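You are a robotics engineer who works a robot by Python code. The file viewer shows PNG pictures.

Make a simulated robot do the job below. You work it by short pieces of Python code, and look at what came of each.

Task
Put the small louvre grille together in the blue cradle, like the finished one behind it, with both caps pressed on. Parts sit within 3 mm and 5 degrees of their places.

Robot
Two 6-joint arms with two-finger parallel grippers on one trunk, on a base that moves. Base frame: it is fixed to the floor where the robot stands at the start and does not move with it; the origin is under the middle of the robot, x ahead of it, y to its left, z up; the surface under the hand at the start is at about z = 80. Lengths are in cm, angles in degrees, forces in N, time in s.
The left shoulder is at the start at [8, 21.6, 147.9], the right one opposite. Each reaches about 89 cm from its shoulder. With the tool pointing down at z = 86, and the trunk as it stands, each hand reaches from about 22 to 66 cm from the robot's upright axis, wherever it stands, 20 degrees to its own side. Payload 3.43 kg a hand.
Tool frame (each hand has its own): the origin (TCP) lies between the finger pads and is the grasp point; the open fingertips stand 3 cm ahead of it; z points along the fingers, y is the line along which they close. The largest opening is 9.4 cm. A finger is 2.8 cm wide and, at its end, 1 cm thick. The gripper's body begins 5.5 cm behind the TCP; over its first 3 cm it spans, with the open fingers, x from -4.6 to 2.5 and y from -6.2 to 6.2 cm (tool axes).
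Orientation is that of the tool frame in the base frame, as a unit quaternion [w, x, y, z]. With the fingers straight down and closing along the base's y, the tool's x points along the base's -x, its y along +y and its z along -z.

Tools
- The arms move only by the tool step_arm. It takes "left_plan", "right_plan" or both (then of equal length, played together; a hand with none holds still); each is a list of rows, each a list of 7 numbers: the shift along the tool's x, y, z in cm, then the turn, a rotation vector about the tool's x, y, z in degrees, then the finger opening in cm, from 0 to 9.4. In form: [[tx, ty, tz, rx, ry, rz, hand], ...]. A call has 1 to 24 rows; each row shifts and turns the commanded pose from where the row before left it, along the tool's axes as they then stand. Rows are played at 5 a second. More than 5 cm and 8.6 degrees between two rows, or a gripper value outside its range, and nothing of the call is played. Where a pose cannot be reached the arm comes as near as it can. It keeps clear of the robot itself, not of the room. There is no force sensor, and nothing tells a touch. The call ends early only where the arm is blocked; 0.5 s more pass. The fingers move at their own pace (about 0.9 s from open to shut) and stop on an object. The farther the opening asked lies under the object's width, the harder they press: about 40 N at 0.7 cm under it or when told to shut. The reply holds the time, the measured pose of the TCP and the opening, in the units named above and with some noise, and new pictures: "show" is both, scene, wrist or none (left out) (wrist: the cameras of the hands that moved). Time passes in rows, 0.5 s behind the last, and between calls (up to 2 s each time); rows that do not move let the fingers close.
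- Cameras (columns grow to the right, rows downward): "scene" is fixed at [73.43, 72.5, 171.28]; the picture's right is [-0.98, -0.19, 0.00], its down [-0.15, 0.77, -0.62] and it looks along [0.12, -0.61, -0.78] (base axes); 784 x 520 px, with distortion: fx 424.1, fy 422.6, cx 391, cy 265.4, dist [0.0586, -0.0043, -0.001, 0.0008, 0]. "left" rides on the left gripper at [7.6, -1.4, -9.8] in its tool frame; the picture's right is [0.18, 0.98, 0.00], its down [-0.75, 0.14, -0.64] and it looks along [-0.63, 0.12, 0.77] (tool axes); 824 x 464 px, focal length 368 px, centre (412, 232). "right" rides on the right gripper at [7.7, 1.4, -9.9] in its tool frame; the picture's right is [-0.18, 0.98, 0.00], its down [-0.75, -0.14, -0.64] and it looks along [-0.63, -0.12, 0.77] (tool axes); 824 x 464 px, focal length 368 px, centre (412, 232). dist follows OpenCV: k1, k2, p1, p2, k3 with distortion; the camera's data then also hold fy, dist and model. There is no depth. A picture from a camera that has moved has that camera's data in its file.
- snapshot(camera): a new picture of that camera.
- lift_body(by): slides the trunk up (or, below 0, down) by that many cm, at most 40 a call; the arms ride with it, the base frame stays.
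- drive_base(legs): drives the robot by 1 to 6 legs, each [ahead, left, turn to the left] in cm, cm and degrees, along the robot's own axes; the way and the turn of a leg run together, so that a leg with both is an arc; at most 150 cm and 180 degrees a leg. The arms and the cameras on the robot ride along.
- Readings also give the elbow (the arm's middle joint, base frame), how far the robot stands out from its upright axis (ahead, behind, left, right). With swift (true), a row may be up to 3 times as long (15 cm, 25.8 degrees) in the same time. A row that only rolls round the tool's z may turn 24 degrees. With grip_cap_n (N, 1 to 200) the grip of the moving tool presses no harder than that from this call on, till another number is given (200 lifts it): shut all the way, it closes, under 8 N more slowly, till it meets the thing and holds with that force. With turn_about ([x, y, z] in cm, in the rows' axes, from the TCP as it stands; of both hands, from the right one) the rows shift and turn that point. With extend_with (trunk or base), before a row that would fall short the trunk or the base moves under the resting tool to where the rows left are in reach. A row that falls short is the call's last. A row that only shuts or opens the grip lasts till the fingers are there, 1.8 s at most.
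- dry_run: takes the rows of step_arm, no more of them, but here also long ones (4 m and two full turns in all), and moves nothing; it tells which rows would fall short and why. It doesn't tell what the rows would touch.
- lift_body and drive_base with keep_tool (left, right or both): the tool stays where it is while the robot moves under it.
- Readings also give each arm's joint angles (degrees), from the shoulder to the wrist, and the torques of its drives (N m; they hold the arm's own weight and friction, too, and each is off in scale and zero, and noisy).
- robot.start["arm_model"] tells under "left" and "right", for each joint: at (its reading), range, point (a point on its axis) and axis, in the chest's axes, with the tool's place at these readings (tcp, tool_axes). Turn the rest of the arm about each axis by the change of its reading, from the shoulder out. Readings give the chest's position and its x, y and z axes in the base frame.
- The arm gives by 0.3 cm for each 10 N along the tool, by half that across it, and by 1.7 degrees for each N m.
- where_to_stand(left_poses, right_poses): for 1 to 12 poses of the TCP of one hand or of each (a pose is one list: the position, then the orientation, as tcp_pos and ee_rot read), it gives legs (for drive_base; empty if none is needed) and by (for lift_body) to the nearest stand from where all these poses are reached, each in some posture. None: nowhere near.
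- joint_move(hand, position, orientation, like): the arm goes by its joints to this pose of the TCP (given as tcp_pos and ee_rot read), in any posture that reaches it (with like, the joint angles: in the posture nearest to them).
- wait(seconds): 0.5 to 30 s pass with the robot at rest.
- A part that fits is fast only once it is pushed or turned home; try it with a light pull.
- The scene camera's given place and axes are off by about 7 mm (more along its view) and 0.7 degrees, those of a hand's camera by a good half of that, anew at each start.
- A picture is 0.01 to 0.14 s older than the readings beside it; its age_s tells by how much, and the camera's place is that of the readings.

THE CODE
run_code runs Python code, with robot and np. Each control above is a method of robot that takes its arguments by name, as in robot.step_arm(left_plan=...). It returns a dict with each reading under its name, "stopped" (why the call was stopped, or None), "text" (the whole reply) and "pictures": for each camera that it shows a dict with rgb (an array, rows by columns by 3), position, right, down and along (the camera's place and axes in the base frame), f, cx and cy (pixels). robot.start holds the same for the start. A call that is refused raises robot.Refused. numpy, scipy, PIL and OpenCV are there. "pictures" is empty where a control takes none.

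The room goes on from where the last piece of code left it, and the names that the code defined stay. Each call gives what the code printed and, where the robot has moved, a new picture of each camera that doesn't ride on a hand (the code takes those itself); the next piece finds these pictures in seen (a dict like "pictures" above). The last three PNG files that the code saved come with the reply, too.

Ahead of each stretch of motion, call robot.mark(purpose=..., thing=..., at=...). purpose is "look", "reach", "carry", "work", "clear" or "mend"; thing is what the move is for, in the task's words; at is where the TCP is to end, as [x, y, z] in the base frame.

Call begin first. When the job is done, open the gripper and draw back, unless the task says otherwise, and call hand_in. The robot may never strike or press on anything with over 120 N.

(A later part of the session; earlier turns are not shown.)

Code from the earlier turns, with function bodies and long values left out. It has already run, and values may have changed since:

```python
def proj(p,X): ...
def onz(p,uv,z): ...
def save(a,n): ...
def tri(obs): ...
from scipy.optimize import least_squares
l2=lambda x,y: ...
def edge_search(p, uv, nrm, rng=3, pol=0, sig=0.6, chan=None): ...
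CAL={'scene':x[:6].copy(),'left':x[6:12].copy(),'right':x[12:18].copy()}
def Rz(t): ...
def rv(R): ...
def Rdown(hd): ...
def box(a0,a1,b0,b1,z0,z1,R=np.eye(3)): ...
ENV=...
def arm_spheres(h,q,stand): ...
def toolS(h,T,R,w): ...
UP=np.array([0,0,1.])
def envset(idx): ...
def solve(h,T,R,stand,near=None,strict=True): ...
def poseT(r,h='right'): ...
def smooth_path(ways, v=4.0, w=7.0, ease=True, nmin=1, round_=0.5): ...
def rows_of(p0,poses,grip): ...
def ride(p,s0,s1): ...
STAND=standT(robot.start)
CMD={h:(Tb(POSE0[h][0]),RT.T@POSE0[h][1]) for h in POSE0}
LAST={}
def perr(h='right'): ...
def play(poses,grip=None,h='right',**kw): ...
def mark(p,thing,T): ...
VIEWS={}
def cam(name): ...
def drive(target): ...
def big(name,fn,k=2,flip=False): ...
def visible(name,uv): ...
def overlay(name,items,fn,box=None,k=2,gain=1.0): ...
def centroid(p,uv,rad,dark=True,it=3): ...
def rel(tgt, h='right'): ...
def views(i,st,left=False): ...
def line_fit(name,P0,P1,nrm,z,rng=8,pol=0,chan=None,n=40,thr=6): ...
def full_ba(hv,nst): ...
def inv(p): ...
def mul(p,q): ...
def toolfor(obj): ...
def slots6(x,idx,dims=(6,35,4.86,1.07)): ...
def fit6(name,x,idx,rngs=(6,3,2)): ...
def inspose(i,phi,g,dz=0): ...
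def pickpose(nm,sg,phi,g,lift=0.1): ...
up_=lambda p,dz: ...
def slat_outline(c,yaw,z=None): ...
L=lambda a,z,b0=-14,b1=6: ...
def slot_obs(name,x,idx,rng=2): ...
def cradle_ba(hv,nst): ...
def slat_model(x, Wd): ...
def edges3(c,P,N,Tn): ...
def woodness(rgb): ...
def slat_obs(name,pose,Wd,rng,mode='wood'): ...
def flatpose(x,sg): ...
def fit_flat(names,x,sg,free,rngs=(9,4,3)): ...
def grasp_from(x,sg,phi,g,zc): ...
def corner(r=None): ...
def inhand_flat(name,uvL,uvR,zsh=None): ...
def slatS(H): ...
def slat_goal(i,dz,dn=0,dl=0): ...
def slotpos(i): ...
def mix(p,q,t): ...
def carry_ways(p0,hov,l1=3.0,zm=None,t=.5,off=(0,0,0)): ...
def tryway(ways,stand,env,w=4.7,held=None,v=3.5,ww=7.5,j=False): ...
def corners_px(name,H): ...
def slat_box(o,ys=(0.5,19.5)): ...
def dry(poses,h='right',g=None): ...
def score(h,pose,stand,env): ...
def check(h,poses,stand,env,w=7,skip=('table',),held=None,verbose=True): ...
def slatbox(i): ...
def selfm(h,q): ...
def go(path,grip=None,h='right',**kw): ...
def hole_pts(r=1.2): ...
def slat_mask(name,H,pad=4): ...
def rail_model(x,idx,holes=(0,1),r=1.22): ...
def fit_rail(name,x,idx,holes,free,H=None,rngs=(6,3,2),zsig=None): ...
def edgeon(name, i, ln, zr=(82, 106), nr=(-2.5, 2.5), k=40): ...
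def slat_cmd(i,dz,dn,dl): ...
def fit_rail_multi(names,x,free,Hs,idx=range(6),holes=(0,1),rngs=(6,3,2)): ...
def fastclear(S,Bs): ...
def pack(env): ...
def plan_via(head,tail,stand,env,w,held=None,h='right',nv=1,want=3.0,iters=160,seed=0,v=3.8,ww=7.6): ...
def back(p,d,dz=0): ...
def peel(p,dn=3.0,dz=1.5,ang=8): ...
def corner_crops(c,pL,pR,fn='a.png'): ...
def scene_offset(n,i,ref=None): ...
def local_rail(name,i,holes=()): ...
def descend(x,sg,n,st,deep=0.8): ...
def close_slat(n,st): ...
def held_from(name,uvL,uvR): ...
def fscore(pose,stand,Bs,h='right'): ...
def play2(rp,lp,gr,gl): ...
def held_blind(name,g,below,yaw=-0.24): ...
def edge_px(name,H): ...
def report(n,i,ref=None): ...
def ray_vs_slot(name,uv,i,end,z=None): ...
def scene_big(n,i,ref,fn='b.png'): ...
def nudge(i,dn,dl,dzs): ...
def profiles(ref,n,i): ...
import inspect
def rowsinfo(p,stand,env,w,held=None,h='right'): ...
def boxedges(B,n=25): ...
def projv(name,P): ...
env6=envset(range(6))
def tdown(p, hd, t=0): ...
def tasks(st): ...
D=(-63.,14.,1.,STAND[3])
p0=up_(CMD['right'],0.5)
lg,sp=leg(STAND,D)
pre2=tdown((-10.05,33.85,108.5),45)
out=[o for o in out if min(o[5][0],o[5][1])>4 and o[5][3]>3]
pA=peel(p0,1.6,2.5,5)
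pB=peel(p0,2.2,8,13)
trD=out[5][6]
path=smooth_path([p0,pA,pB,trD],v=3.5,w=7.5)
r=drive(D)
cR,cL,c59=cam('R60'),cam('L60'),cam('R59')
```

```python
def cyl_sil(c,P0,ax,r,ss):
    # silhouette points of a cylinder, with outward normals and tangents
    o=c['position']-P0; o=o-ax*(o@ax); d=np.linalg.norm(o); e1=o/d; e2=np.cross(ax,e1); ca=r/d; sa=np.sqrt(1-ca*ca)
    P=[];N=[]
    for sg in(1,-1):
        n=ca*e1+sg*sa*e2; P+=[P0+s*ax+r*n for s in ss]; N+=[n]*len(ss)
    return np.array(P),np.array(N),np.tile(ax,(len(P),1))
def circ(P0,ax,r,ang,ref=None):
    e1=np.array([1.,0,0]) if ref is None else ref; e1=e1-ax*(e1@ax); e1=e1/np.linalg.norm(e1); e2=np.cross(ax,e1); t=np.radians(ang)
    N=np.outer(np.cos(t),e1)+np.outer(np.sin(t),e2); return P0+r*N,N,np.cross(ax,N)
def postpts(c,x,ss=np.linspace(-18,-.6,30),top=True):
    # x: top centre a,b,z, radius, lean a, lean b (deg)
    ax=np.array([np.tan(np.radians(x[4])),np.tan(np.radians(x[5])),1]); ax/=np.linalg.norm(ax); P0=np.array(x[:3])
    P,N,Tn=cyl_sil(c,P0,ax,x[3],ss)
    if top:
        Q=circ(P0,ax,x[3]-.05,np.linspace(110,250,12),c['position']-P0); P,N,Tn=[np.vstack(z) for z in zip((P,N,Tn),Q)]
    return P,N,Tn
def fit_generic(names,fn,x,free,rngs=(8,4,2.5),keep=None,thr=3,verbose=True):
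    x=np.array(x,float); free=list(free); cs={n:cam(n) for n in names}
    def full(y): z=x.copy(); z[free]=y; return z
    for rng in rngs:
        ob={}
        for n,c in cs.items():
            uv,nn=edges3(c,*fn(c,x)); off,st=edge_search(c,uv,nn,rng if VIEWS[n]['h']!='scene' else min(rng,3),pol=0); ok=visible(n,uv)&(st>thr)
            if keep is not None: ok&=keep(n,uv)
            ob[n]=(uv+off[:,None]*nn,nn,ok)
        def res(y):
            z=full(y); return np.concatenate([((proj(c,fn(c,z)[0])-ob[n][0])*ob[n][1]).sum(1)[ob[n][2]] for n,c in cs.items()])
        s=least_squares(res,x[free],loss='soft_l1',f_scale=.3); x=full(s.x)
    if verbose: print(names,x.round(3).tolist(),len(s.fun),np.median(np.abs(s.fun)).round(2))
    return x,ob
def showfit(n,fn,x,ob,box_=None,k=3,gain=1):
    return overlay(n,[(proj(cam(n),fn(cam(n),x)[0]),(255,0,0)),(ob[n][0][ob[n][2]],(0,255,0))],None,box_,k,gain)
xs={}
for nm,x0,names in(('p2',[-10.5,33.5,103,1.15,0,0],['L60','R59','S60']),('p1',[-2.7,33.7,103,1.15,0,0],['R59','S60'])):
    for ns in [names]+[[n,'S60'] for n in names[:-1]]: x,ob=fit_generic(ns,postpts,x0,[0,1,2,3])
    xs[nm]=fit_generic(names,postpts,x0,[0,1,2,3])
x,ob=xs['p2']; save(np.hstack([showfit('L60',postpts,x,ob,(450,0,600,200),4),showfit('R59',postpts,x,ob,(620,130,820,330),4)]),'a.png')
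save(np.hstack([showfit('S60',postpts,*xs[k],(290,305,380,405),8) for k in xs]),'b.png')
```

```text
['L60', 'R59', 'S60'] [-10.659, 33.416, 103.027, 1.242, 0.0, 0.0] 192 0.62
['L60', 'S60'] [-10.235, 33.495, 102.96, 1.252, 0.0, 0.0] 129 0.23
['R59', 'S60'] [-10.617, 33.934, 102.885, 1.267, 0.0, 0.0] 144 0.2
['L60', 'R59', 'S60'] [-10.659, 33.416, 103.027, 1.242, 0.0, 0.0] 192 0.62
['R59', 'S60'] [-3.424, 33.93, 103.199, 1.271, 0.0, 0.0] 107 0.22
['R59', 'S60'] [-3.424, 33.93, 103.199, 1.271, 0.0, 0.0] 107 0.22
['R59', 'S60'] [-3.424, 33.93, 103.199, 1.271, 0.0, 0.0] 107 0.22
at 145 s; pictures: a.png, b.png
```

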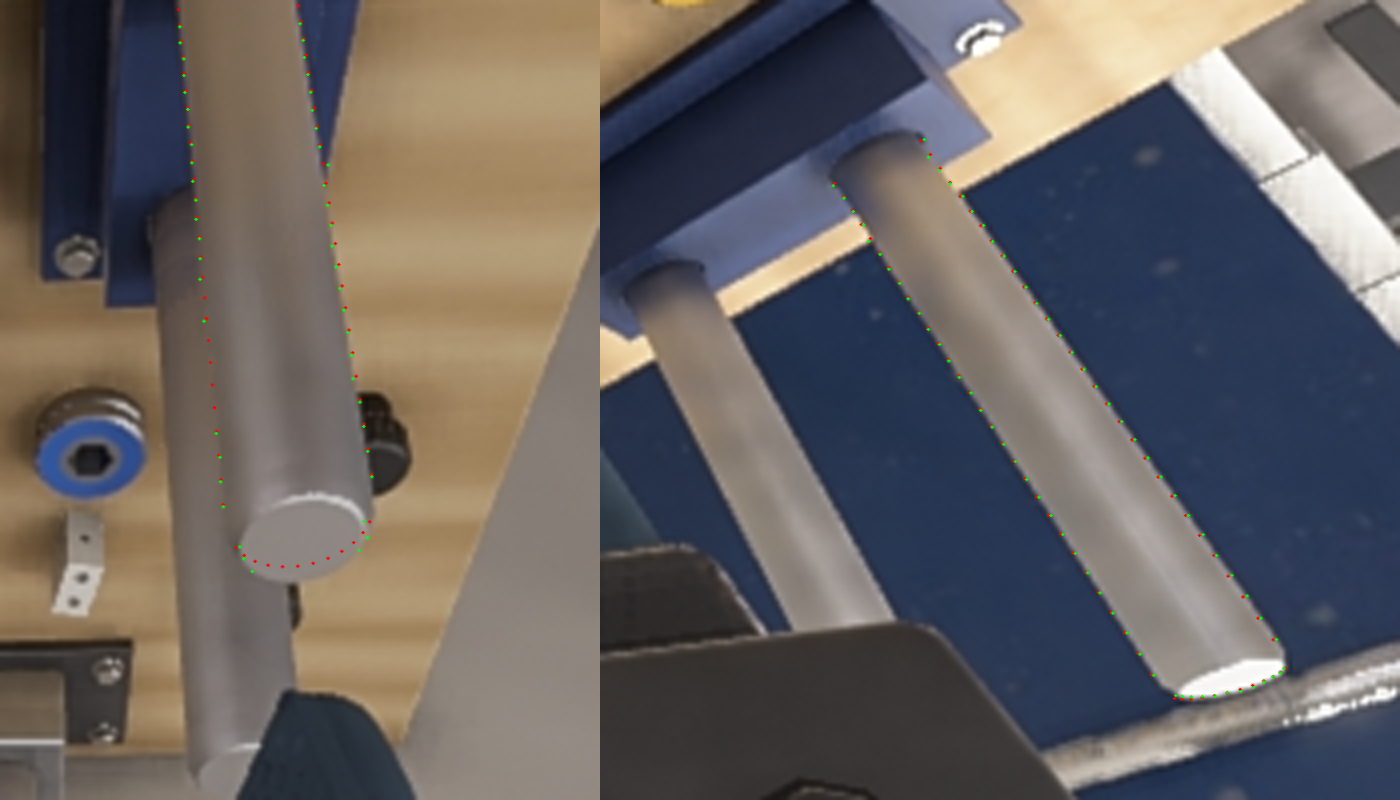

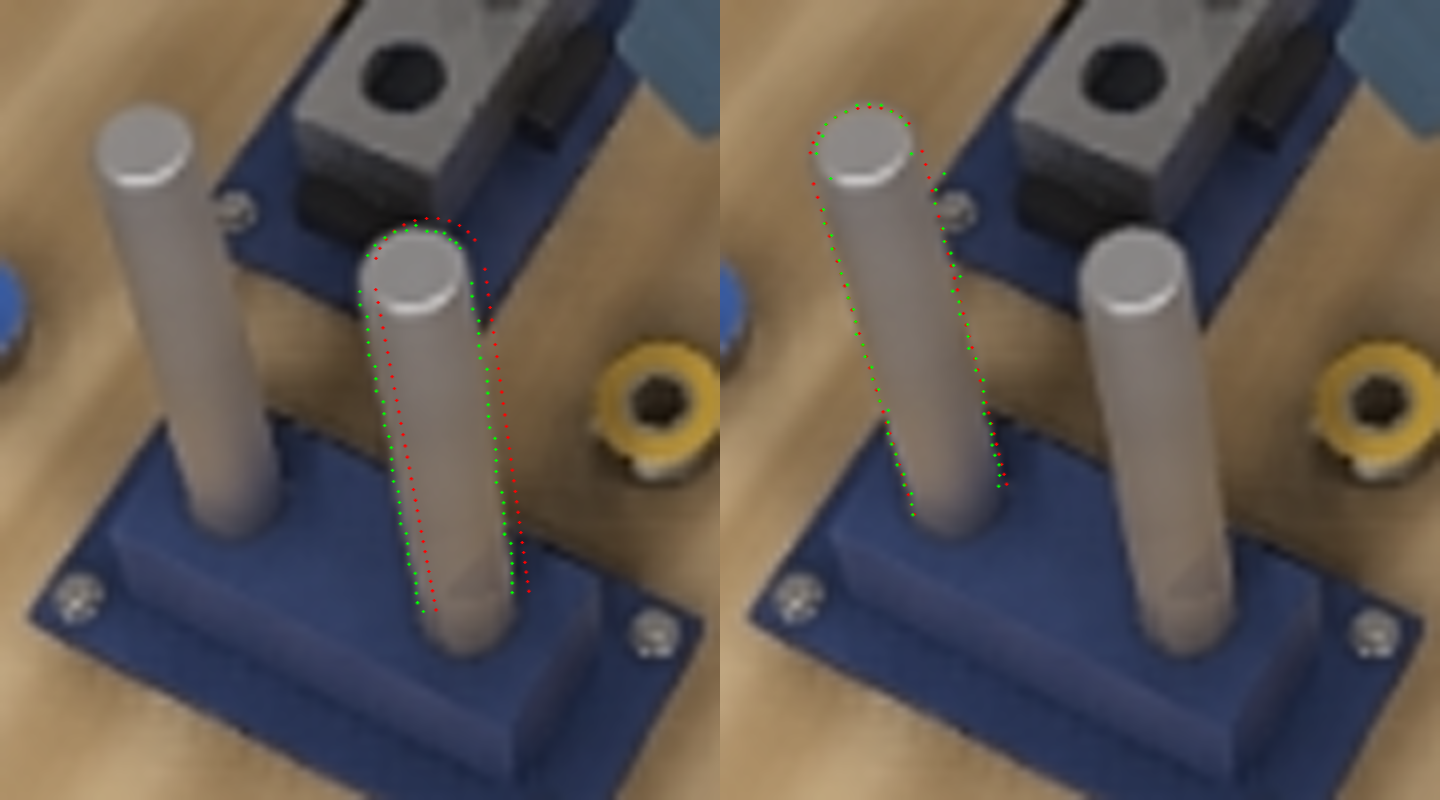

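```python
P2=np.array([-10.4,33.6,103.0]); P1=np.array([-3.0,33.7,103.0])
ENV['p1']=box(-4.25,-1.75,32.45,34.95,79.9,103.1); ENV['p2']=box(-11.65,-9.15,32.35,34.85,79.9,103.1); env6=envset(range(6))
def allS(h,p,st,w,held=None):
    q=solve(h,*p,st,strict=False); S=[arm_spheres(h,q,st),toolS(h,*p,w),[np.r_[p[0]-20.5*p[1][:,2],3.9]]]
    if held is not None: H=held.copy(); H[:,:3]=H[:,:3]@p[1].T+p[0]; S.append(H)
    return np.vstack(S)
def armgap(rp,lp,st,wr,wl,hr=None,hl=None):
    out=[]
    for a,b_ in zip(rp,lp):
        A,B_=allS('right',a,st,wr,hr),allS('left',b_,st,wl,hl)
        out.append((np.linalg.norm(A[:,None,:3]-B_[None,:,:3],axis=2)-A[:,None,3]-B_[None,:,3]).min())
    return np.round(out,1)
def pad(p,n,start,lead=0): 
    p=[start]*lead+list(p); return p+[p[-1]]*(n-len(p))
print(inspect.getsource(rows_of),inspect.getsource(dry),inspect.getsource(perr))
pre2=tdown(P2+[0,0,4.6],35); Lw=tdown((-5,48,110),0,6)
print(CMD['left'][0],poseT(LAST['r'],'left')[0])
lp=smooth_path([CMD['left'],Lw],v=4,w=7.5); rp=smooth_path([CMD['right'],up_(pre2,1),pre2],v=3.2,w=7.5); print(len(lp),len(rp))
n=max(len(lp),len(rp)+2); rp2=pad(rp,n,CMD['right'],n-len(rp)); lp2=pad(lp,n,CMD['left'])
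print(armgap(rp2,lp2,STAND,5,9.4)); check('right',rp2,STAND,env6,5); check('left',lp2,STAND,env6,7)
print(robot.dry_run(right_plan=rows_of(CMD['right'],rp2,4.6),left_plan=rows_of(CMD['left'],lp2,4.6))['text'][:300])
```

```text
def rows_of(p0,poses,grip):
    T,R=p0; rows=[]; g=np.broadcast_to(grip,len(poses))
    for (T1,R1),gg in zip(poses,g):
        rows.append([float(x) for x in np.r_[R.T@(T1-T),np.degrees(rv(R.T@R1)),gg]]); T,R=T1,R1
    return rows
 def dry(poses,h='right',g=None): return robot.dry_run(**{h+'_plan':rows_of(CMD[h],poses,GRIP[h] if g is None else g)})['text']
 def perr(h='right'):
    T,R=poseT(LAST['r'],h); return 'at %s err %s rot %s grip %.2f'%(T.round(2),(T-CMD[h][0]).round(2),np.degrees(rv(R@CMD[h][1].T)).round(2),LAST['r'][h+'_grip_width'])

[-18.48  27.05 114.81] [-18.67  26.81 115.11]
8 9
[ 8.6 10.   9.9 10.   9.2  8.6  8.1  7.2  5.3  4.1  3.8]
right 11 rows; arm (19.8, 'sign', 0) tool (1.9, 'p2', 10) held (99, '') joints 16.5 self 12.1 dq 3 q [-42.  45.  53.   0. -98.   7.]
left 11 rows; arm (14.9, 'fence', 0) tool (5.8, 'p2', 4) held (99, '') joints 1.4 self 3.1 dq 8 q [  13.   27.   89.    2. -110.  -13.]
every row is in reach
at 145 s; pictures: scene
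```

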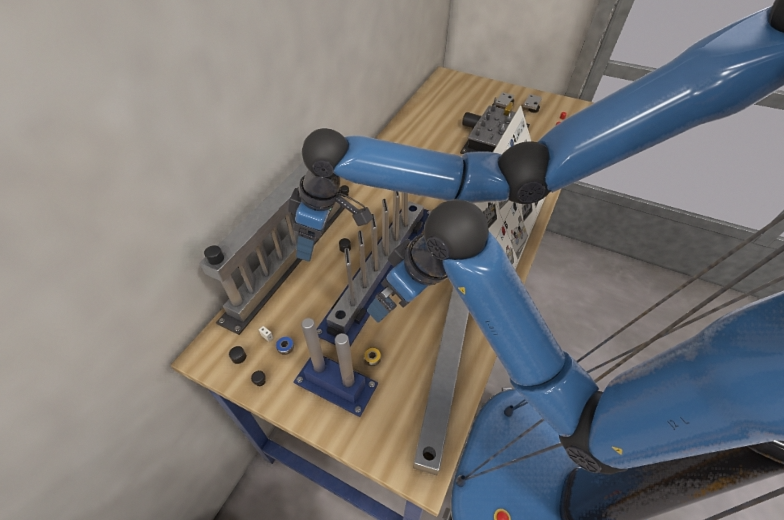

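```python
Lw=tdown((-3,50,109),0,10)
lp=smooth_path([CMD['left'],Lw],v=4,w=7.5); n=max(len(lp),len(rp)+1); rp2=pad(rp,n,CMD['right'],n-len(rp)); lp2=pad(lp,n,CMD['left'])
print(armgap(rp2,lp2,STAND,5,9.4)); ok=check('left',lp2,STAND,env6,7)
if ok[3]>2 and ok[1]>3:
    mark('reach','right post',pre2[0]); r=play2(rp2,lp2,4.6,4.6)
    views(61,6,left=True); big('R61','a.png',2); big('L61','b.png',2)
```

```text
[8.5 9.2 7.9 7.5 6.1 5.2 5.7 6.2 6.5 6.2]
left 10 rows; arm (14.9, 'fence', 0) tool (5.4, 'p2', 4) held (99, '') joints 3.1 self 3.1 dq 8 q [  15.   28.   85.    3. -103.  -15.]
t 147.2 at [-10.78  33.85 108.  ] err [-0.38  0.25  0.4 ] rot [ 0.15 -0.31  0.1 ] grip 4.57 | at [ -3.1   49.99 109.41] err [-0.1  -0.01  0.41] rot [-0.06  0.03 -0.18] grip 4.54
at 147 s; pictures: scene, a.png, b.png
```

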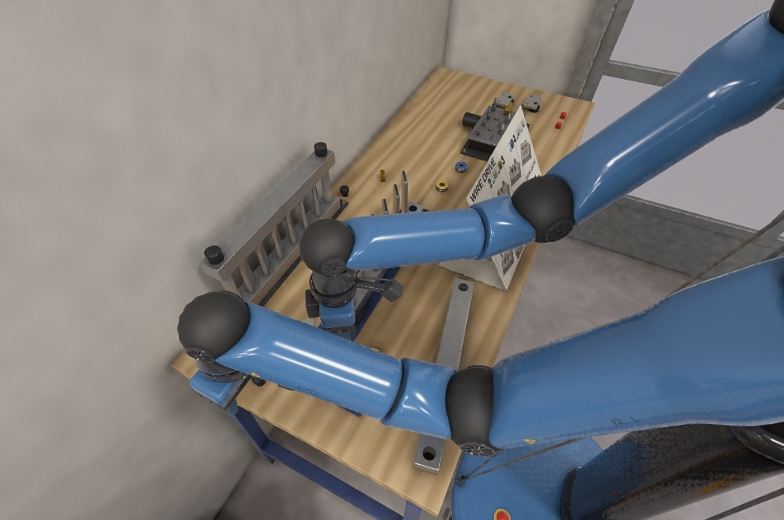

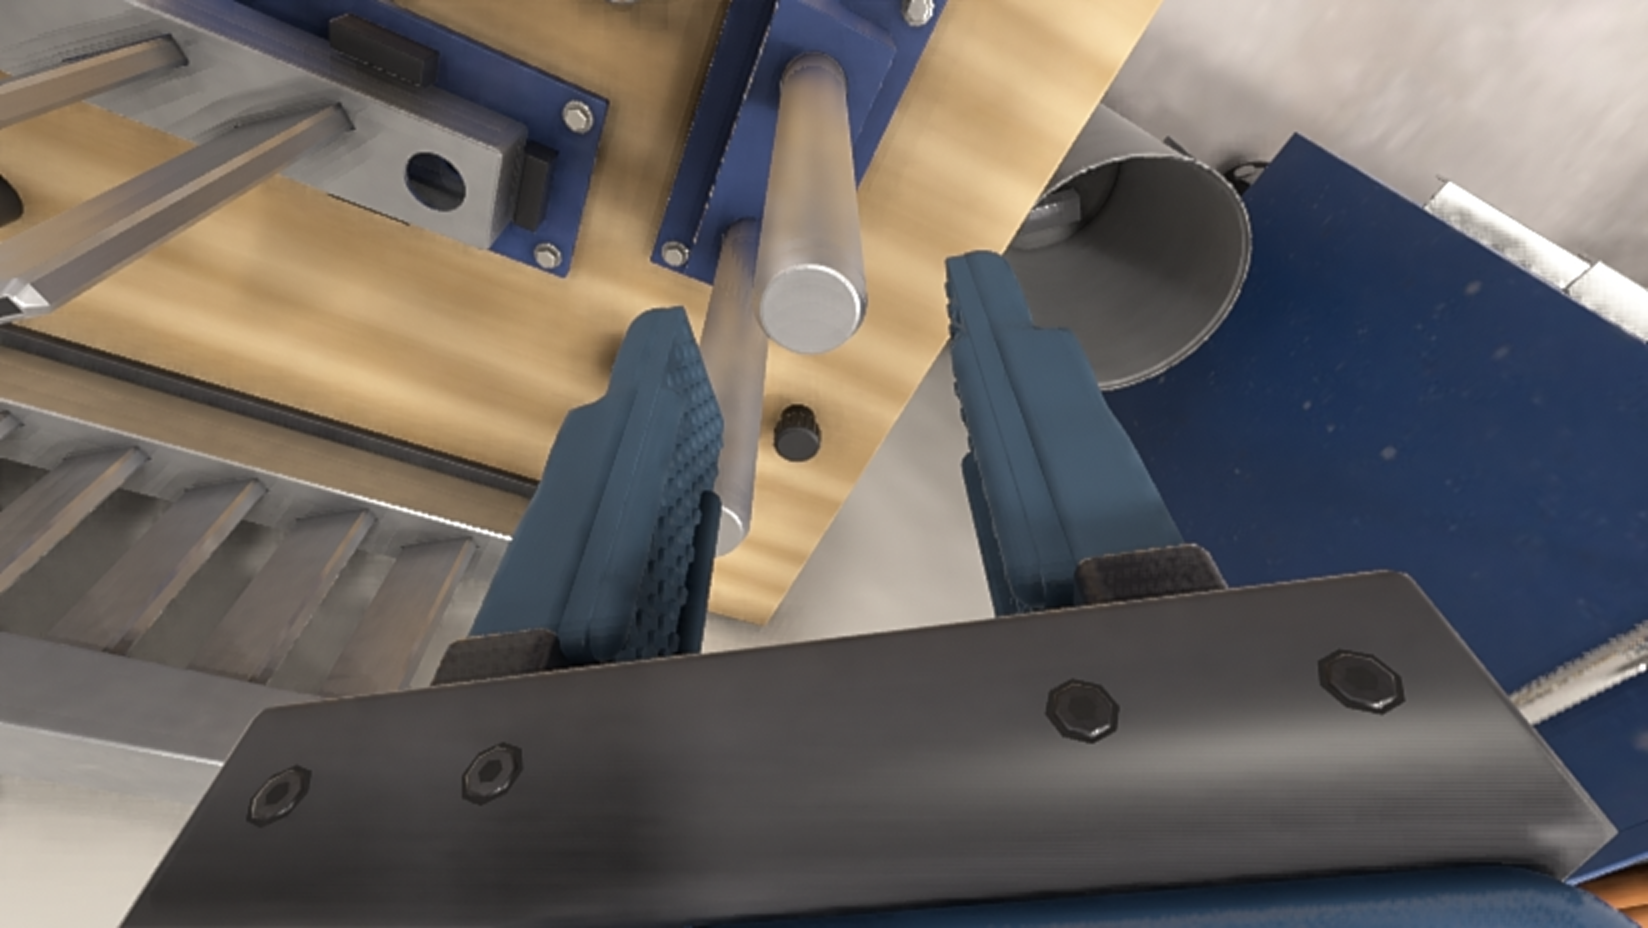

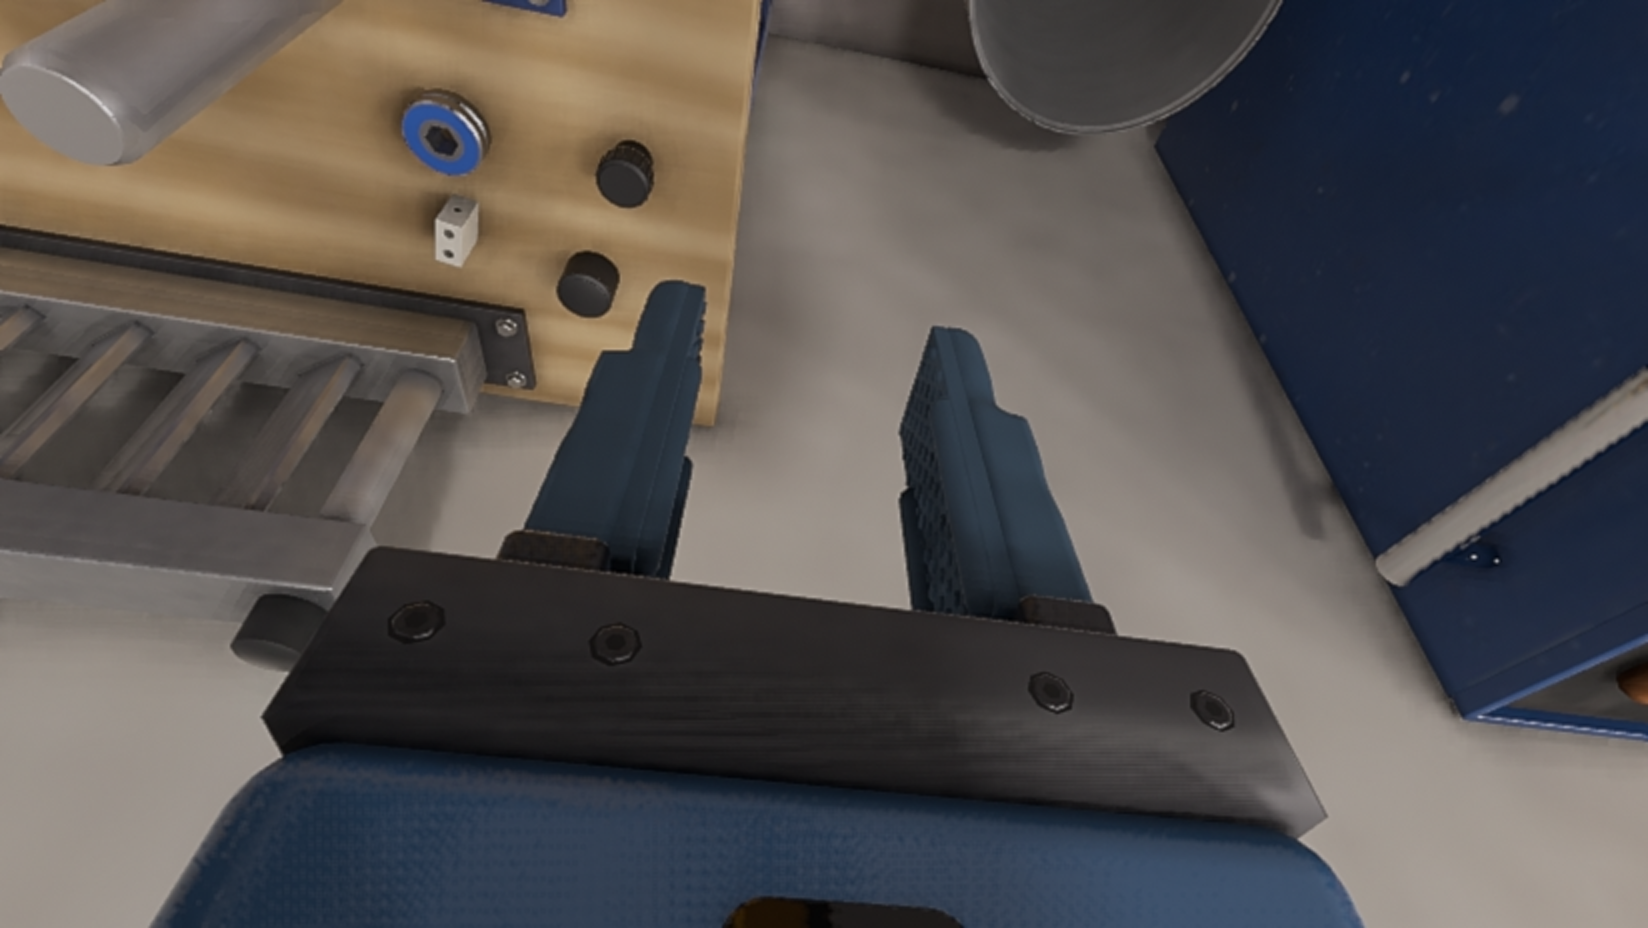

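```python
def postpts(c,x,ss=np.linspace(-17,-.7,34)):
    ax=np.array([np.tan(np.radians(x[4])),np.tan(np.radians(x[5])),1]); ax/=np.linalg.norm(ax); P0=np.array(x[:3])
    A=cyl_sil(c,P0,ax,x[3],ss); Q=circ(P0,ax,x[3]-x[6],np.linspace(135,225,12),c['position']-P0); Q2=circ(P0,ax,x[3]-x[6],np.linspace(-50,50,12),c['position']-P0)
    return [np.vstack(z) for z in zip(A,Q,Q2)]
x,ob=fit_generic(['R61'],postpts,[-10.5,33.7,103,1.24,0,0,.1],[0,1,3,6],(10,5,3,2)); x61=x
a1=showfit('R61',postpts,x,ob,(360,10,450,190),6)
x,ob=fit_generic(['R61'],postpts,x,[0,1,3,4,5,6],(2,2))
xl,obl=fit_generic(['L61'],postpts,[-3.0,33.7,103,1.24,0,0,.1],[0,1,3,6],(12,6,3,2))
a2=showfit('L61',postpts,xl,obl,(0,0,180,180),6)
save(np.hstack([a1,a2]),'a.png')
T,R=poseT(LAST['r']); print(R.T@(x61[:3]-T))
uvh=centroid(cam('R61'),l2(436,181),(24,24)); print('left hole',onz(cam('R61'),uvh,84.67))
```

```text
['R61'] [-10.31, 33.713, 103.0, 1.244, 0.0, 0.0, 0.178] 91 0.21
['R61'] [-10.307, 33.708, 103.0, 1.238, 0.31, 0.076, 0.168] 91 0.2
['L61'] [-3.017, 33.66, 103.0, 1.252, 0.0, 0.0, 0.192] 46 0.15
[-0.27 -0.37  5.  ]
left hole [-0.16 20.31 84.67]
at 147 s; pictures: a.png
```

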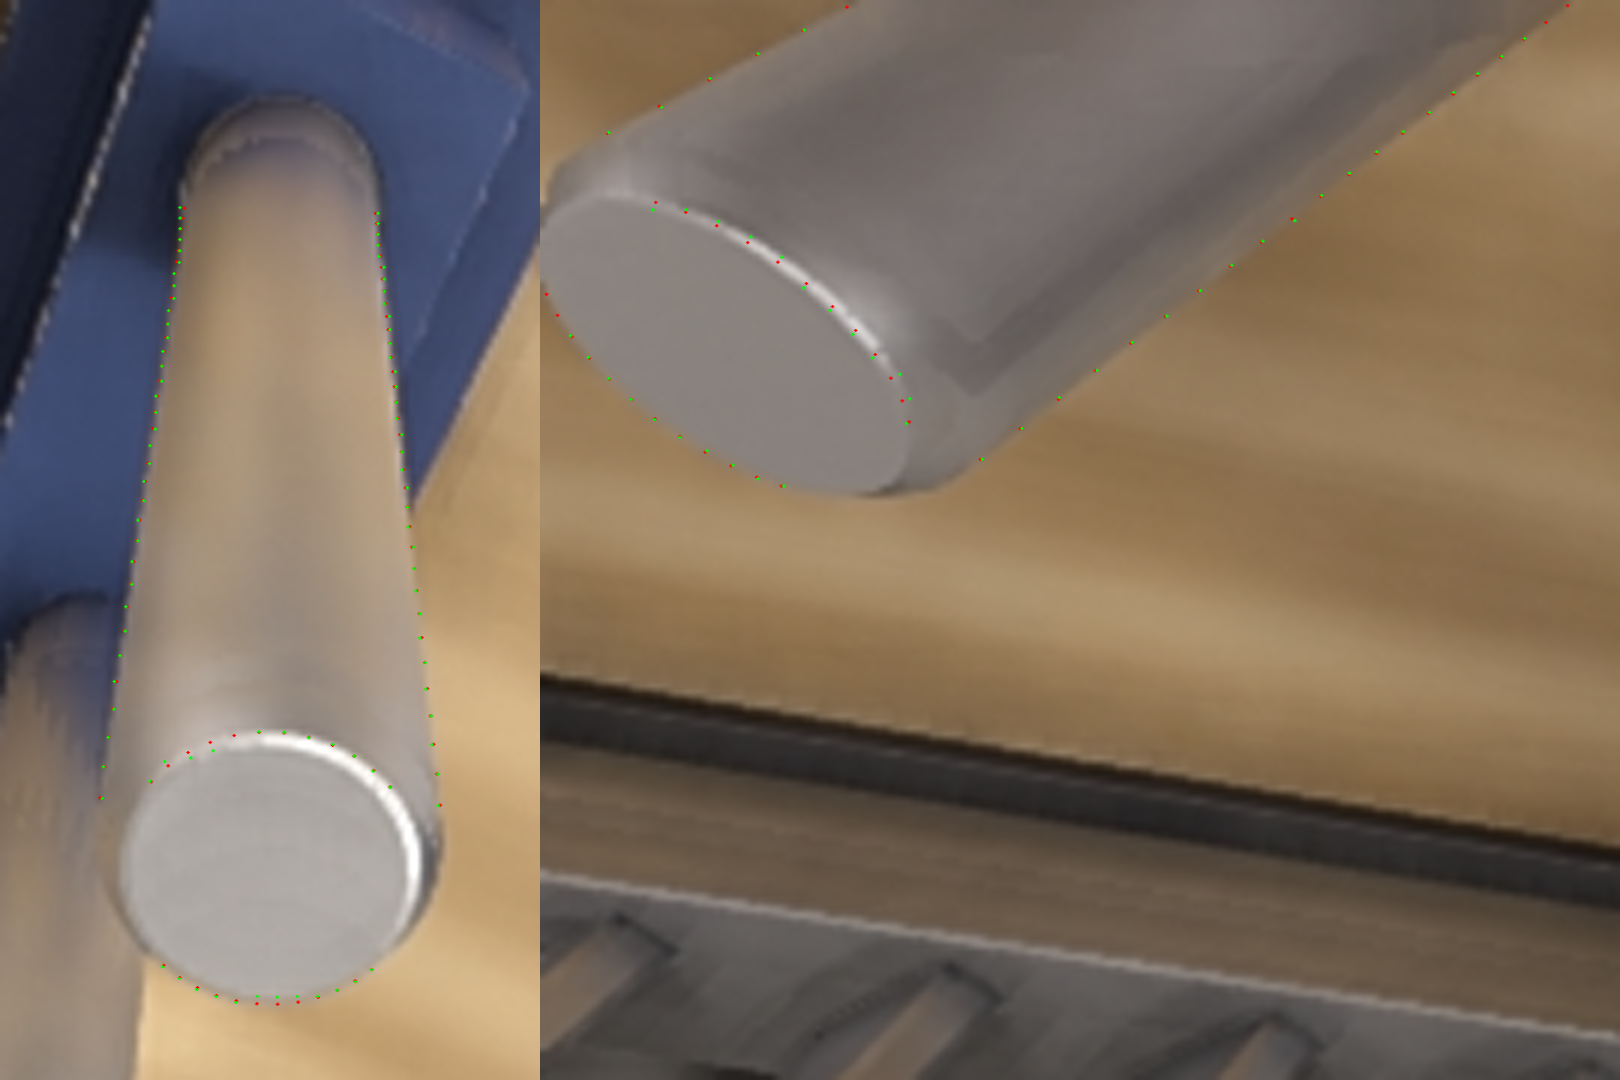

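```python
P2=np.array([-10.31,33.71,103.]); P1=np.array([-3.02,33.66,103.])
tg=tdown(P2-[0,0,1.7],35); c_=rel(tg)
mark('reach','right post',tg[0]); r=go([up_(c_,5.3),up_(c_,3),up_(c_,1),c_],4.6)
r=play([CMD['right']],1.0)
views(62,6); x,ob=fit_generic(['R62'],postpts,[*P2,1.245,0,0,.18],[0,1,4,5],(8,4,2))
T,R=poseT(LAST['r']); print(R.T@(x[:3]-T), LAST['r']['right_joint torques'])
save(showfit('R62',postpts,x,ob,(280,20,560,340),3),'a.png')
```

```text
t 148.5 at [-10.37  33.64 101.32] err [-0.43  0.18  0.42] rot [ 0.05 -0.1   0.08] grip 4.57 chest z 150.59
t 149.2 at [-10.22  33.79 101.35] err [-0.29  0.33  0.45] rot [ 0.05 -0.1   0.08] grip 2.41 chest z 150.59
['R62'] [-10.085, 33.835, 103.0, 1.245, 0.656, 0.158, 0.18] 60 0.19
[-0.13 -0.04 -1.65] [0.87, 19.49, -0.5, 3.92, 0.09, -0.12, -0.25]
at 149 s; pictures: scene, a.png
```

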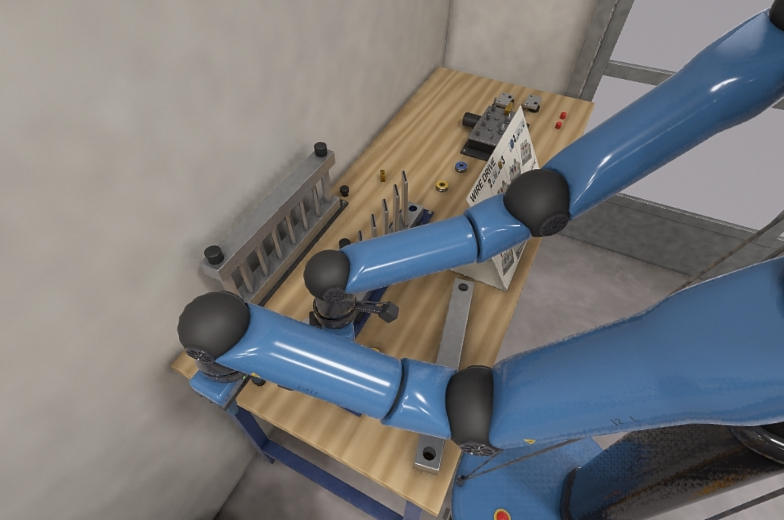

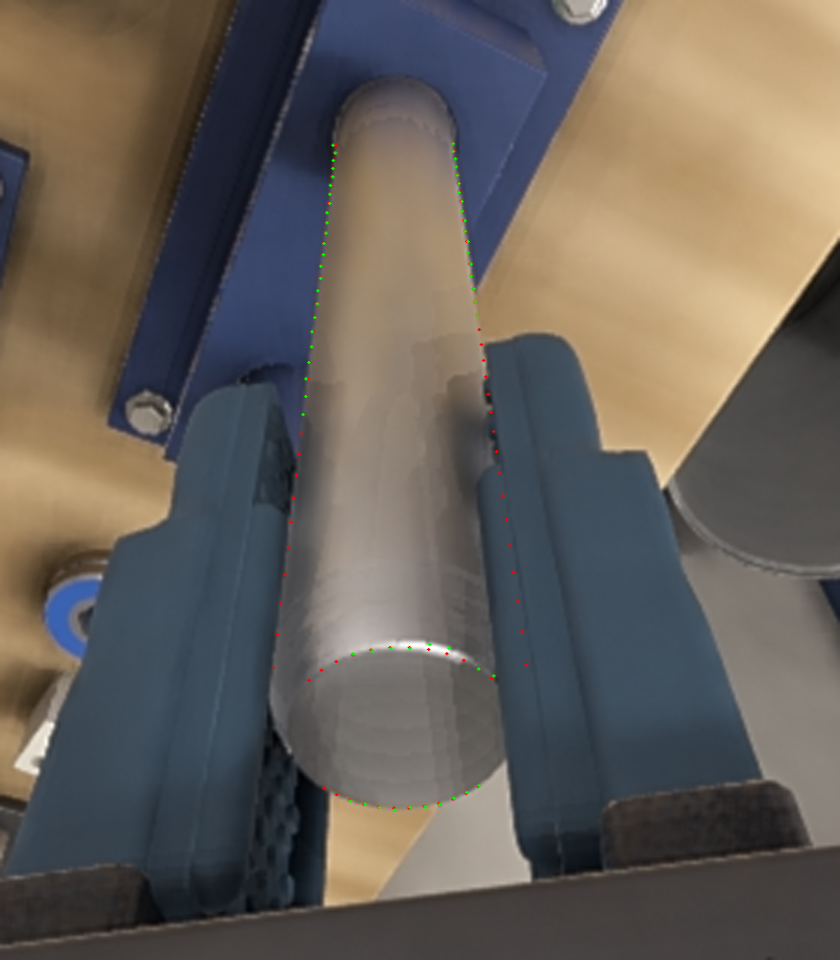

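```python
postS=np.array([(0,0,z,1.25) for z in np.linspace(3,19.7,14)])
c0=CMD['right']; errR=poseT(LAST['r'])[0]-c0[0]; HR=np.array([-.25,-21.2]); 
hovR=(np.array([HR[0]+.35,HR[1]-.05,c0[0][2]+5.4]),Rdown(35))
ways=[c0,up_(c0,4.2),(c0[0]+[0.3,-1.5,5.8],c0[1]),(np.array([-7.5,15,hovR[0][2]+.2]),Rdown(35)),(np.array([-5.2,-17,hovR[0][2]+.2]),Rdown(35)),(hovR[0]+[-2,-.6,0],Rdown(35)),hovR]
rp=[up_(c0,.8),up_(c0,2.3)]+smooth_path([up_(c0,2.3)]+ways[1:],v=4.0,w=7)
envc={k:v for k,v in env6.items() if k not in('p2','stand')}; envc['stand']=box(-12.7,0,31.5,36.5,79.9,83.5)
rowsinfo(rp,STAND,envc,2.5,postS)
pre1=tdown(P1+[0.1,0,4.6],35)
lp=smooth_path([CMD['left'],up_(pre1,1),pre1],v=3.2,w=7.5); print(len(rp),len(lp))
lp2=pad(lp,len(rp),CMD['left'],len(rp)-len(lp)-3)
print(armgap(rp,lp2,STAND,2.5,4.6,postS)); check('left',lp2,STAND,envc,4.6)
```

```text
0 [ -9.9  33.5 101.7] tilt 0 (16.0, 'p1') (3.0, 'p1') (-2.7, 'stand') jm 30 sm 13.0 [-41, 47, 37, 0, -85, 7]
1 [ -9.9  33.5 103.2] tilt 0 (17.4, 'p1') (3.3, 'p1') (-1.2, 'stand') jm 26 sm 12.7 [-41, 46, 42, 0, -89, 7]
2 [ -9.9  33.1 104.4] tilt 0 (18.5, 'p1') (3.3, 'p1') (-0.1, 'stand') jm 23 sm 12.5 [-41, 45, 46, 0, -92, 7]
3 [ -9.6  31.3 106.2] tilt 0 (20.3, 'p1') (3.7, 'p1') (1.8, 'stand') jm 18 sm 12.1 [-39, 43, 54, 0, -97, 5]
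4 [ -9.1  27.5 106.6] tilt 0 (21.1, 'p1') (5.5, 'p1') (3.9, 'yel') jm 13 sm 11.5 [-36, 38, 63, 0, -102, 2]
5 [ -8.6  23.6 106.6] tilt 0 (20.6, 'sign') (7.9, 'p1') (3.9, 'yel') jm 11 sm 11.0 [-33, 35, 69, 0, -104, -2]
6 [ -8.1  19.6 106.6] tilt 0 (18.6, 'sign') (5.5, 's0') (4.6, 'brail') jm 9 sm 10.5 [-29, 32, 74, 0, -106, -5]
7 [ -7.6  15.6 106.5] tilt 0 (16.4, 'sign') (4.9, 's0') (4.1, 'brail') jm 7 sm 10.0 [-25, 29, 79, 0, -108, -9]
8 [ -7.3  11.6 106.5] tilt 0 (14.4, 'sign') (4.4, 's1') (3.7, 'brail') jm 6 sm 9.5 [-20, 27, 82, 0, -109, -14]
9 [ -7.    7.6 106.5] tilt 0 (12.8, 'sign') (4.7, 's2') (3.5, 'brail') jm 5 sm 9.1 [-16, 25, 85, 0, -110, -18]
code120:9: RuntimeWarning: invalid value encountered in arccos
  print(i,pp[0].round(1),'tilt %.0f'%np.degrees(np.arccos(-pp[1][2,2])),clear(arm_spheres(h,q,st),env),clear(toolS(h,*pp,w),env,()),s,'jm %.0f sm %.1f'%(jmargin(h,q),selfm(h,q)),q.round(0).astype(int).tolist())
10 [ -6.7   3.6 106.5] tilt nan (11.4, 'sign') (4.3, 's2') (3.2, 'brail') jm 4 sm 8.9 [-11, 24, 87, 0, -111, -23]
11 [ -6.4  -0.4 106.5] tilt nan (10.4, 'sign') (3.7, 's3') (3.0, 'brail') jm 4 sm 8.7 [-7, 24, 88, 0, -111, -27]
12 [ -6.1  -4.4 106.5] tilt nan (9.6, 'sign') (4.1, 's4') (2.7, 'brail') jm 4 sm 8.8 [-2, 23, 88, 0, -111, -32]
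13 [ -5.8  -8.4 106.5] tilt nan (9.4, 'sign') (3.8, 's4') (2.5, 'brail') jm 4 sm 9.0 [3, 24, 87, 0, -111, -37]
14 [ -5.5 -12.4 106.5] tilt nan (9.4, 'sign') (3.2, 's5') (2.2, 'brail') jm 4 sm 9.4 [7, 25, 86, 0, -111, -41]
15 [ -5.  -16.3 106.5] tilt nan (9.5, 'sign') (4.1, 's5') (1.8, 'brail') jm 5 sm 10.1 [12, 27, 83, 0, -110, -46]
16 [ -3.2 -19.7 106.4] tilt nan (9.7, 'sign') (4.4, 's5') (0.8, 'brail') jm 8 sm 11.9 [15, 31, 76, 0, -107, -49]
17 [ -1.  -21.1 106.3] tilt nan (10.3, 'sign') (3.6, 's5') (0.6, 'brail') jm 12 sm 13.9 [16, 35, 68, 0, -103, -50]
18 [  0.1 -21.2 106.3] tilt 0 (10.7, 'sign') (3.2, 's5') (0.6, 'brail') jm 13 sm 14.9 [16, 37, 64, 0, -102, -50]
19 7
[ 6.7  6.4  6.7  8.5 12.3 16.3 20.2 24.  27.9 30.2 31.4 31.9 31.9 31.9 31.9 31.9 31.9 31.9 31.9]
left 19 rows; arm (14.9, 'fence', 0) tool (1.8, 'p1', 15) held (99, '') joints 5.1 self 10.4 dq 11 q [  -4.   30.   79.   -0. -109.   38.]
at 149 s; pictures: none, as the robot has not moved
```

```python
ways=[up_(c0,4.2),(c0[0]+[0.1,-.8,5.9],c0[1])]+ways[3:]
rp=[up_(c0,.8),up_(c0,2.4),up_(c0,4.2)]+smooth_path(ways,v=4.0,w=7)
print(np.array([p[0] for p in rp[:7]]).round(1)); check('right',rp[3:],STAND,envc,2.5,held=postS)
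lp2=pad(lp,len(rp),CMD['left'],len(rp)-len(lp)-2); print(armgap(rp,lp2,STAND,2.5,4.6,postS).min())
mark('carry','right post',hovR[0]); r=play2(rp,lp2,1.0,4.6)
views(63,6,left=True); big('R63','a.png',2); big('L63','b.png',2)
```

```text
[[ -9.9  33.5 101.7]
 [ -9.9  33.5 103.3]
 [ -9.9  33.5 105.1]
 [ -9.8  32.6 105.8]
 [ -9.5  30.1 106.7]
 [ -9.   26.2 106.7]
 [ -8.5  22.4 106.6]]
right 17 rows; arm (9.4, 'sign', 11) tool (3.2, 's5', 12) held (0.6, 'brail', 15) joints 3.6 self 8.7 dq 8 q [  16.   37.   64.   -0. -102.  -50.]
6.3
t 153.7 at [ -0.23 -20.97 106.52] err [-0.33  0.28  0.22] rot [ 0.25 -0.26 -0.02] grip 2.41 | at [ -3.31  33.64 107.89] err [-0.39 -0.02  0.29] rot [ 0.26 -0.01  0.21] grip 4.54
at 154 s; pictures: scene, a.png, b.png
```

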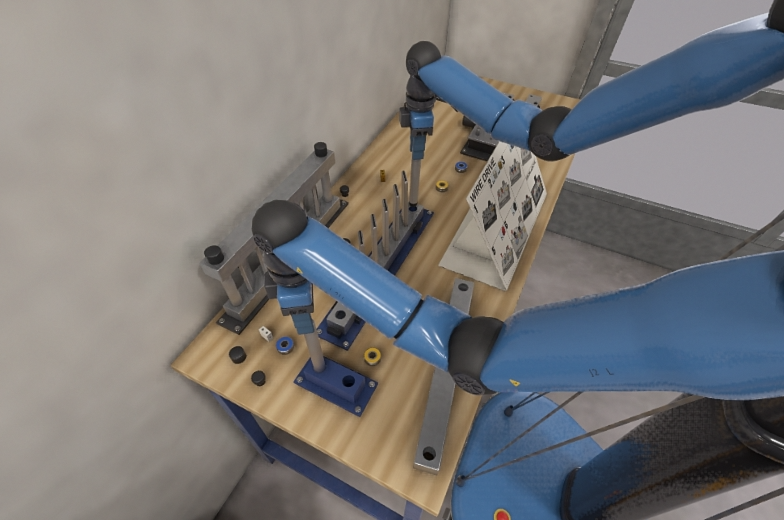

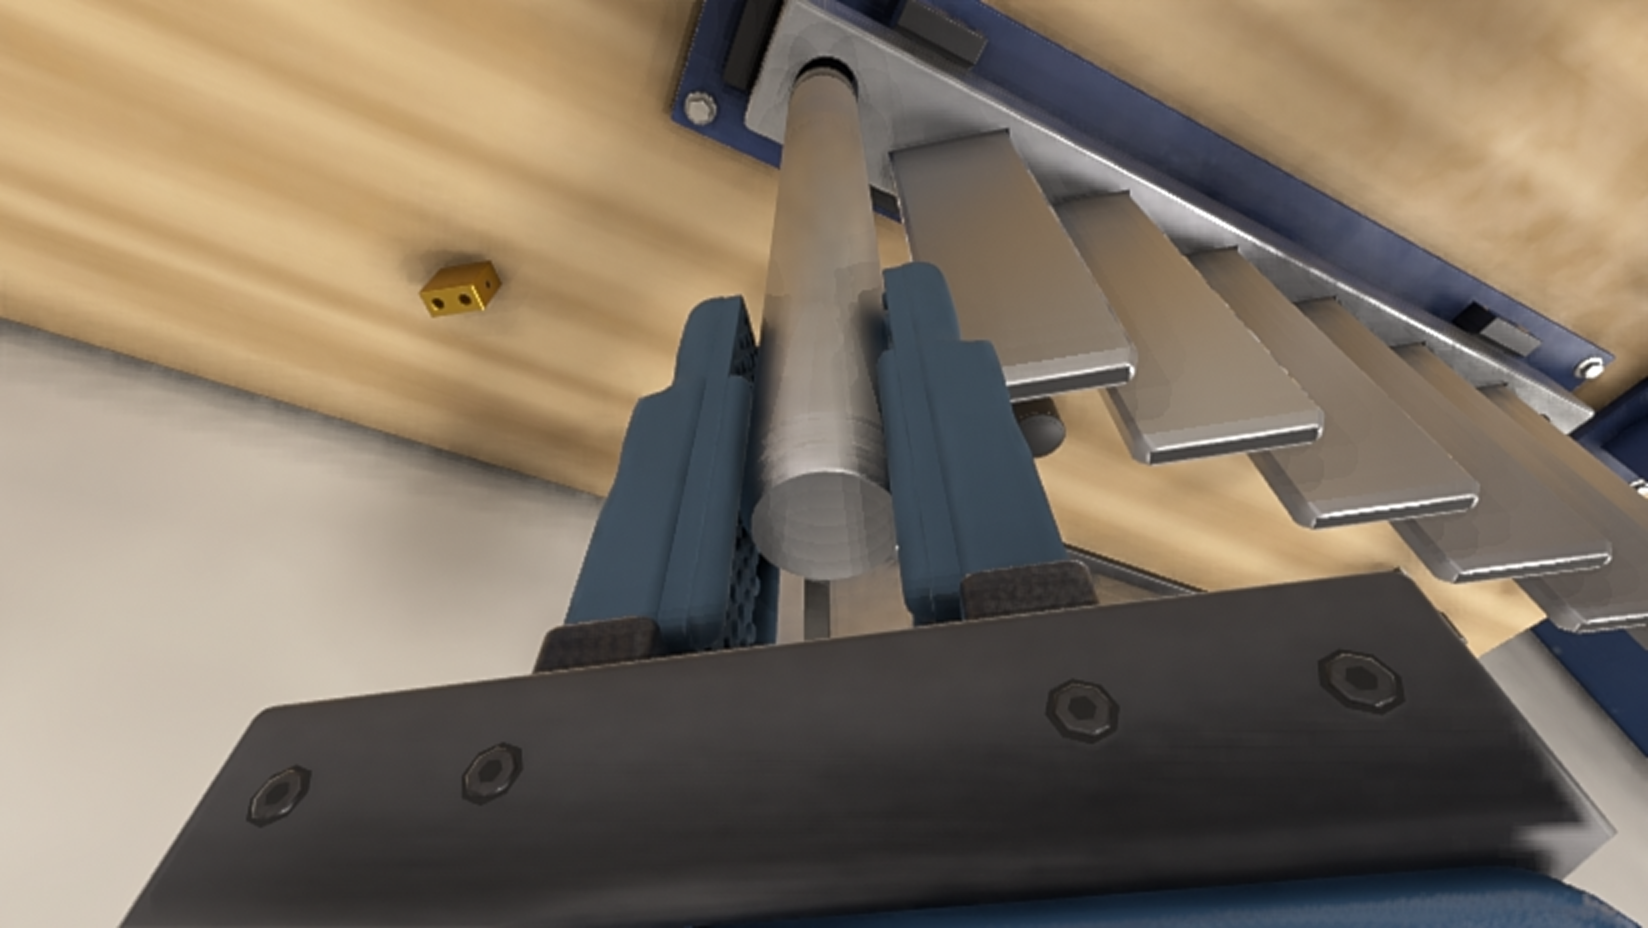

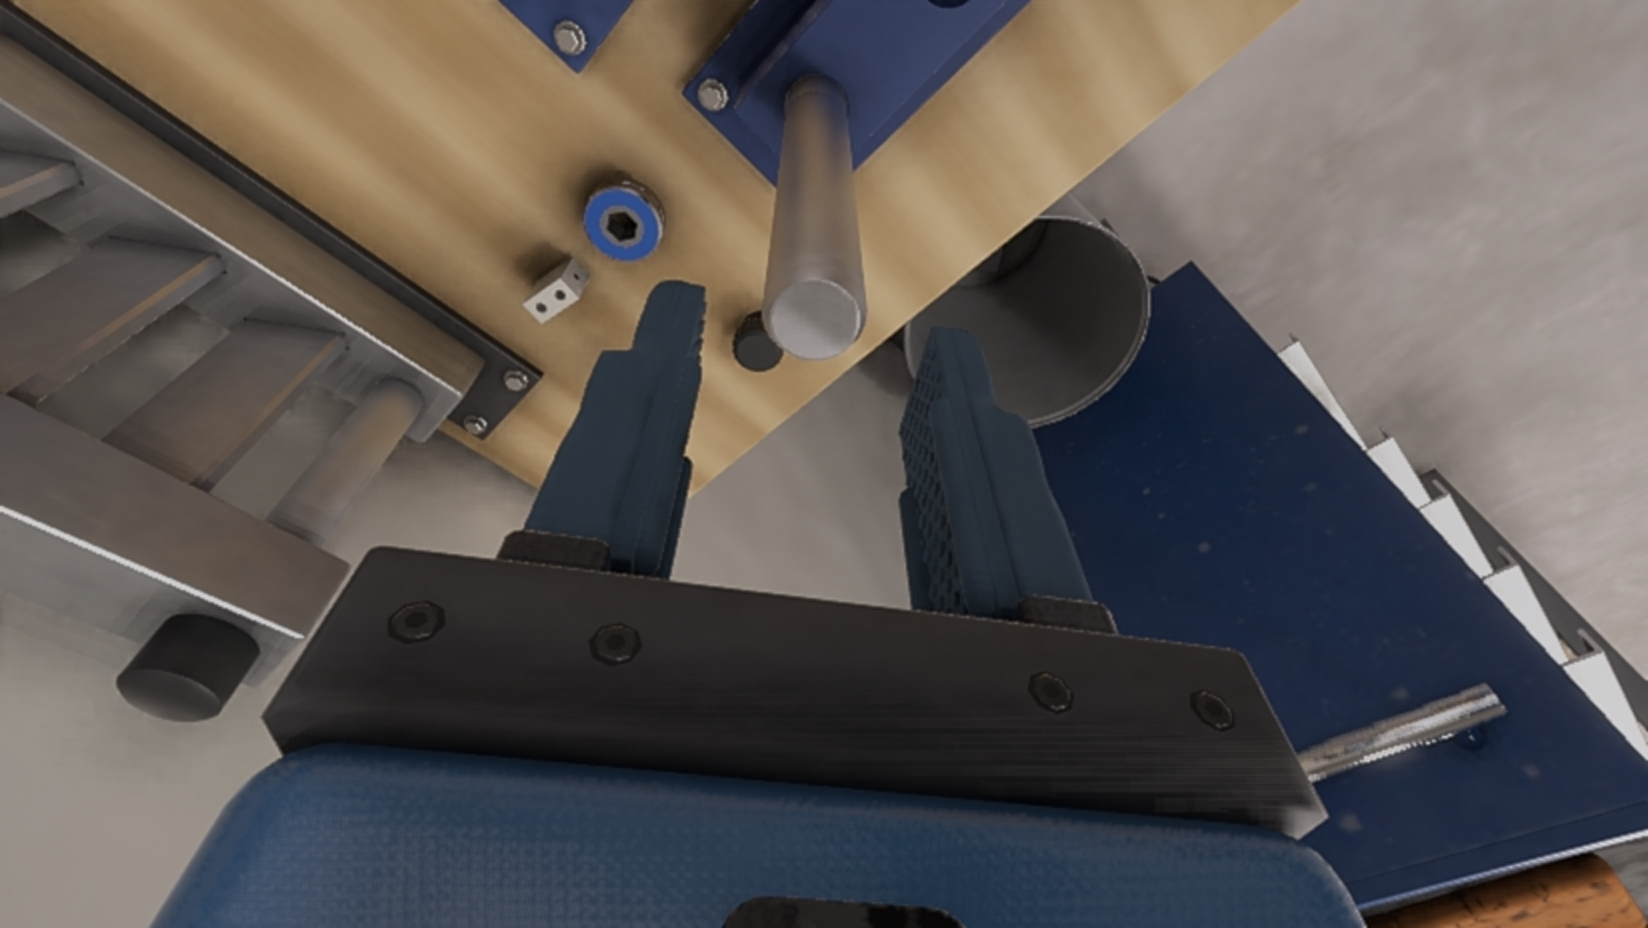

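```python
T,R=poseT(LAST['r']); top0=T+R@[-0.13,-0.04,-1.65]
xp,obp=fit_generic(['R63'],postpts,[*top0,1.245,0,0,.18],[0,1,4,5],(8,4,2))
def holearc(c,x,a0=-85,a1=85): 
    P0=np.array([x[0],x[1],x[2]]); return circ(P0,UP*1.,x[3],np.linspace(a0,a1,25),c['position']-P0)
def fit_dark(n,fn,x,free,rngs=(4,2.5,1.5),pol=1,thr=6):
    x=np.array(x,float); c=cam(n); free=list(free)
    def full(y): z=x.copy(); z[free]=y; return z
    for rng in rngs:
        uv,nn=edges3(c,*fn(c,x)); off,st=edge_search(c,uv,nn,rng,pol=pol); ok=visible(n,uv)&(st>thr); E=uv+off[:,None]*nn
        s=least_squares(lambda y:((proj(c,fn(c,full(y))[0])-E)*nn).sum(1)[ok],x[free],loss='soft_l1',f_scale=.3); x=full(s.x)
    print(n,x.round(3).tolist(),len(s.fun),np.median(np.abs(s.fun)).round(2)); return x,{n:(E,nn,ok)}
xh,obh=fit_dark('R63',holearc,[-.25,-21.2,84.67,1.31],[0,1,3])
xh2,_=fit_dark('R63',holearc,[-.25,-21.2,84.67,1.31],[0,1])
ax=np.array([np.tan(np.radians(xp[4])),np.tan(np.radians(xp[5])),1]); ax/=np.linalg.norm(ax)
print('axis at rail top',xp[:3]+ax*(84.67-xp[2])/ax[2])
c=cam('R63'); items=[(proj(c,holearc(c,xh)[0]),(0,255,0)),(proj(c,postpts(c,xp)[0]),(255,0,0))]
for L,col in((22.2-.55,(0,255,255)),): items.append((proj(c,circ(xp[:3]-L*ax,ax,1.245,np.linspace(-90,90,15),c['position']-xp[:3])[0]),col))
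a1=overlay('R63',items,None,(385,15,445,75),12)
cs=cam('S63'); it=[(proj(cs,circ(np.array([*xh[:3]]),UP*1.,1.31,np.arange(0,360,20))[0]),(0,255,0)),(proj(cs,cyl_sil(cs,xp[:3],ax,1.245,np.linspace(-21.65,-10,12))[0]),(255,0,0))]
a2=overlay('S63',it,None,(398,186,428,216),24)
save(np.hstack([a1,a2]),'a.png')
for n in('S56ref','S59','S60','S61'):
    cs=cam(n); print(n,onz(cs,centroid(cs,(412.6,208.3),(8,7)),84.67))
```

```text
['R63'] [-0.102, -20.934, 108.171, 1.245, 0.098, -0.216, 0.18] 59 0.19
R63 [0.275, -20.786, 84.67, 1.607] 19 0.35
R63 [-0.119, -21.047, 84.67, 1.31] 8 0.29
axis at rail top [ -0.14 -20.85  84.67]
S56ref [ -0.14 -20.78  84.67]
S59 [ -0.02 -20.71  84.67]
S60 [  0.02 -20.69  84.67]
S61 [  0.29 -20.65  84.67]
at 154 s; pictures: a.png
```

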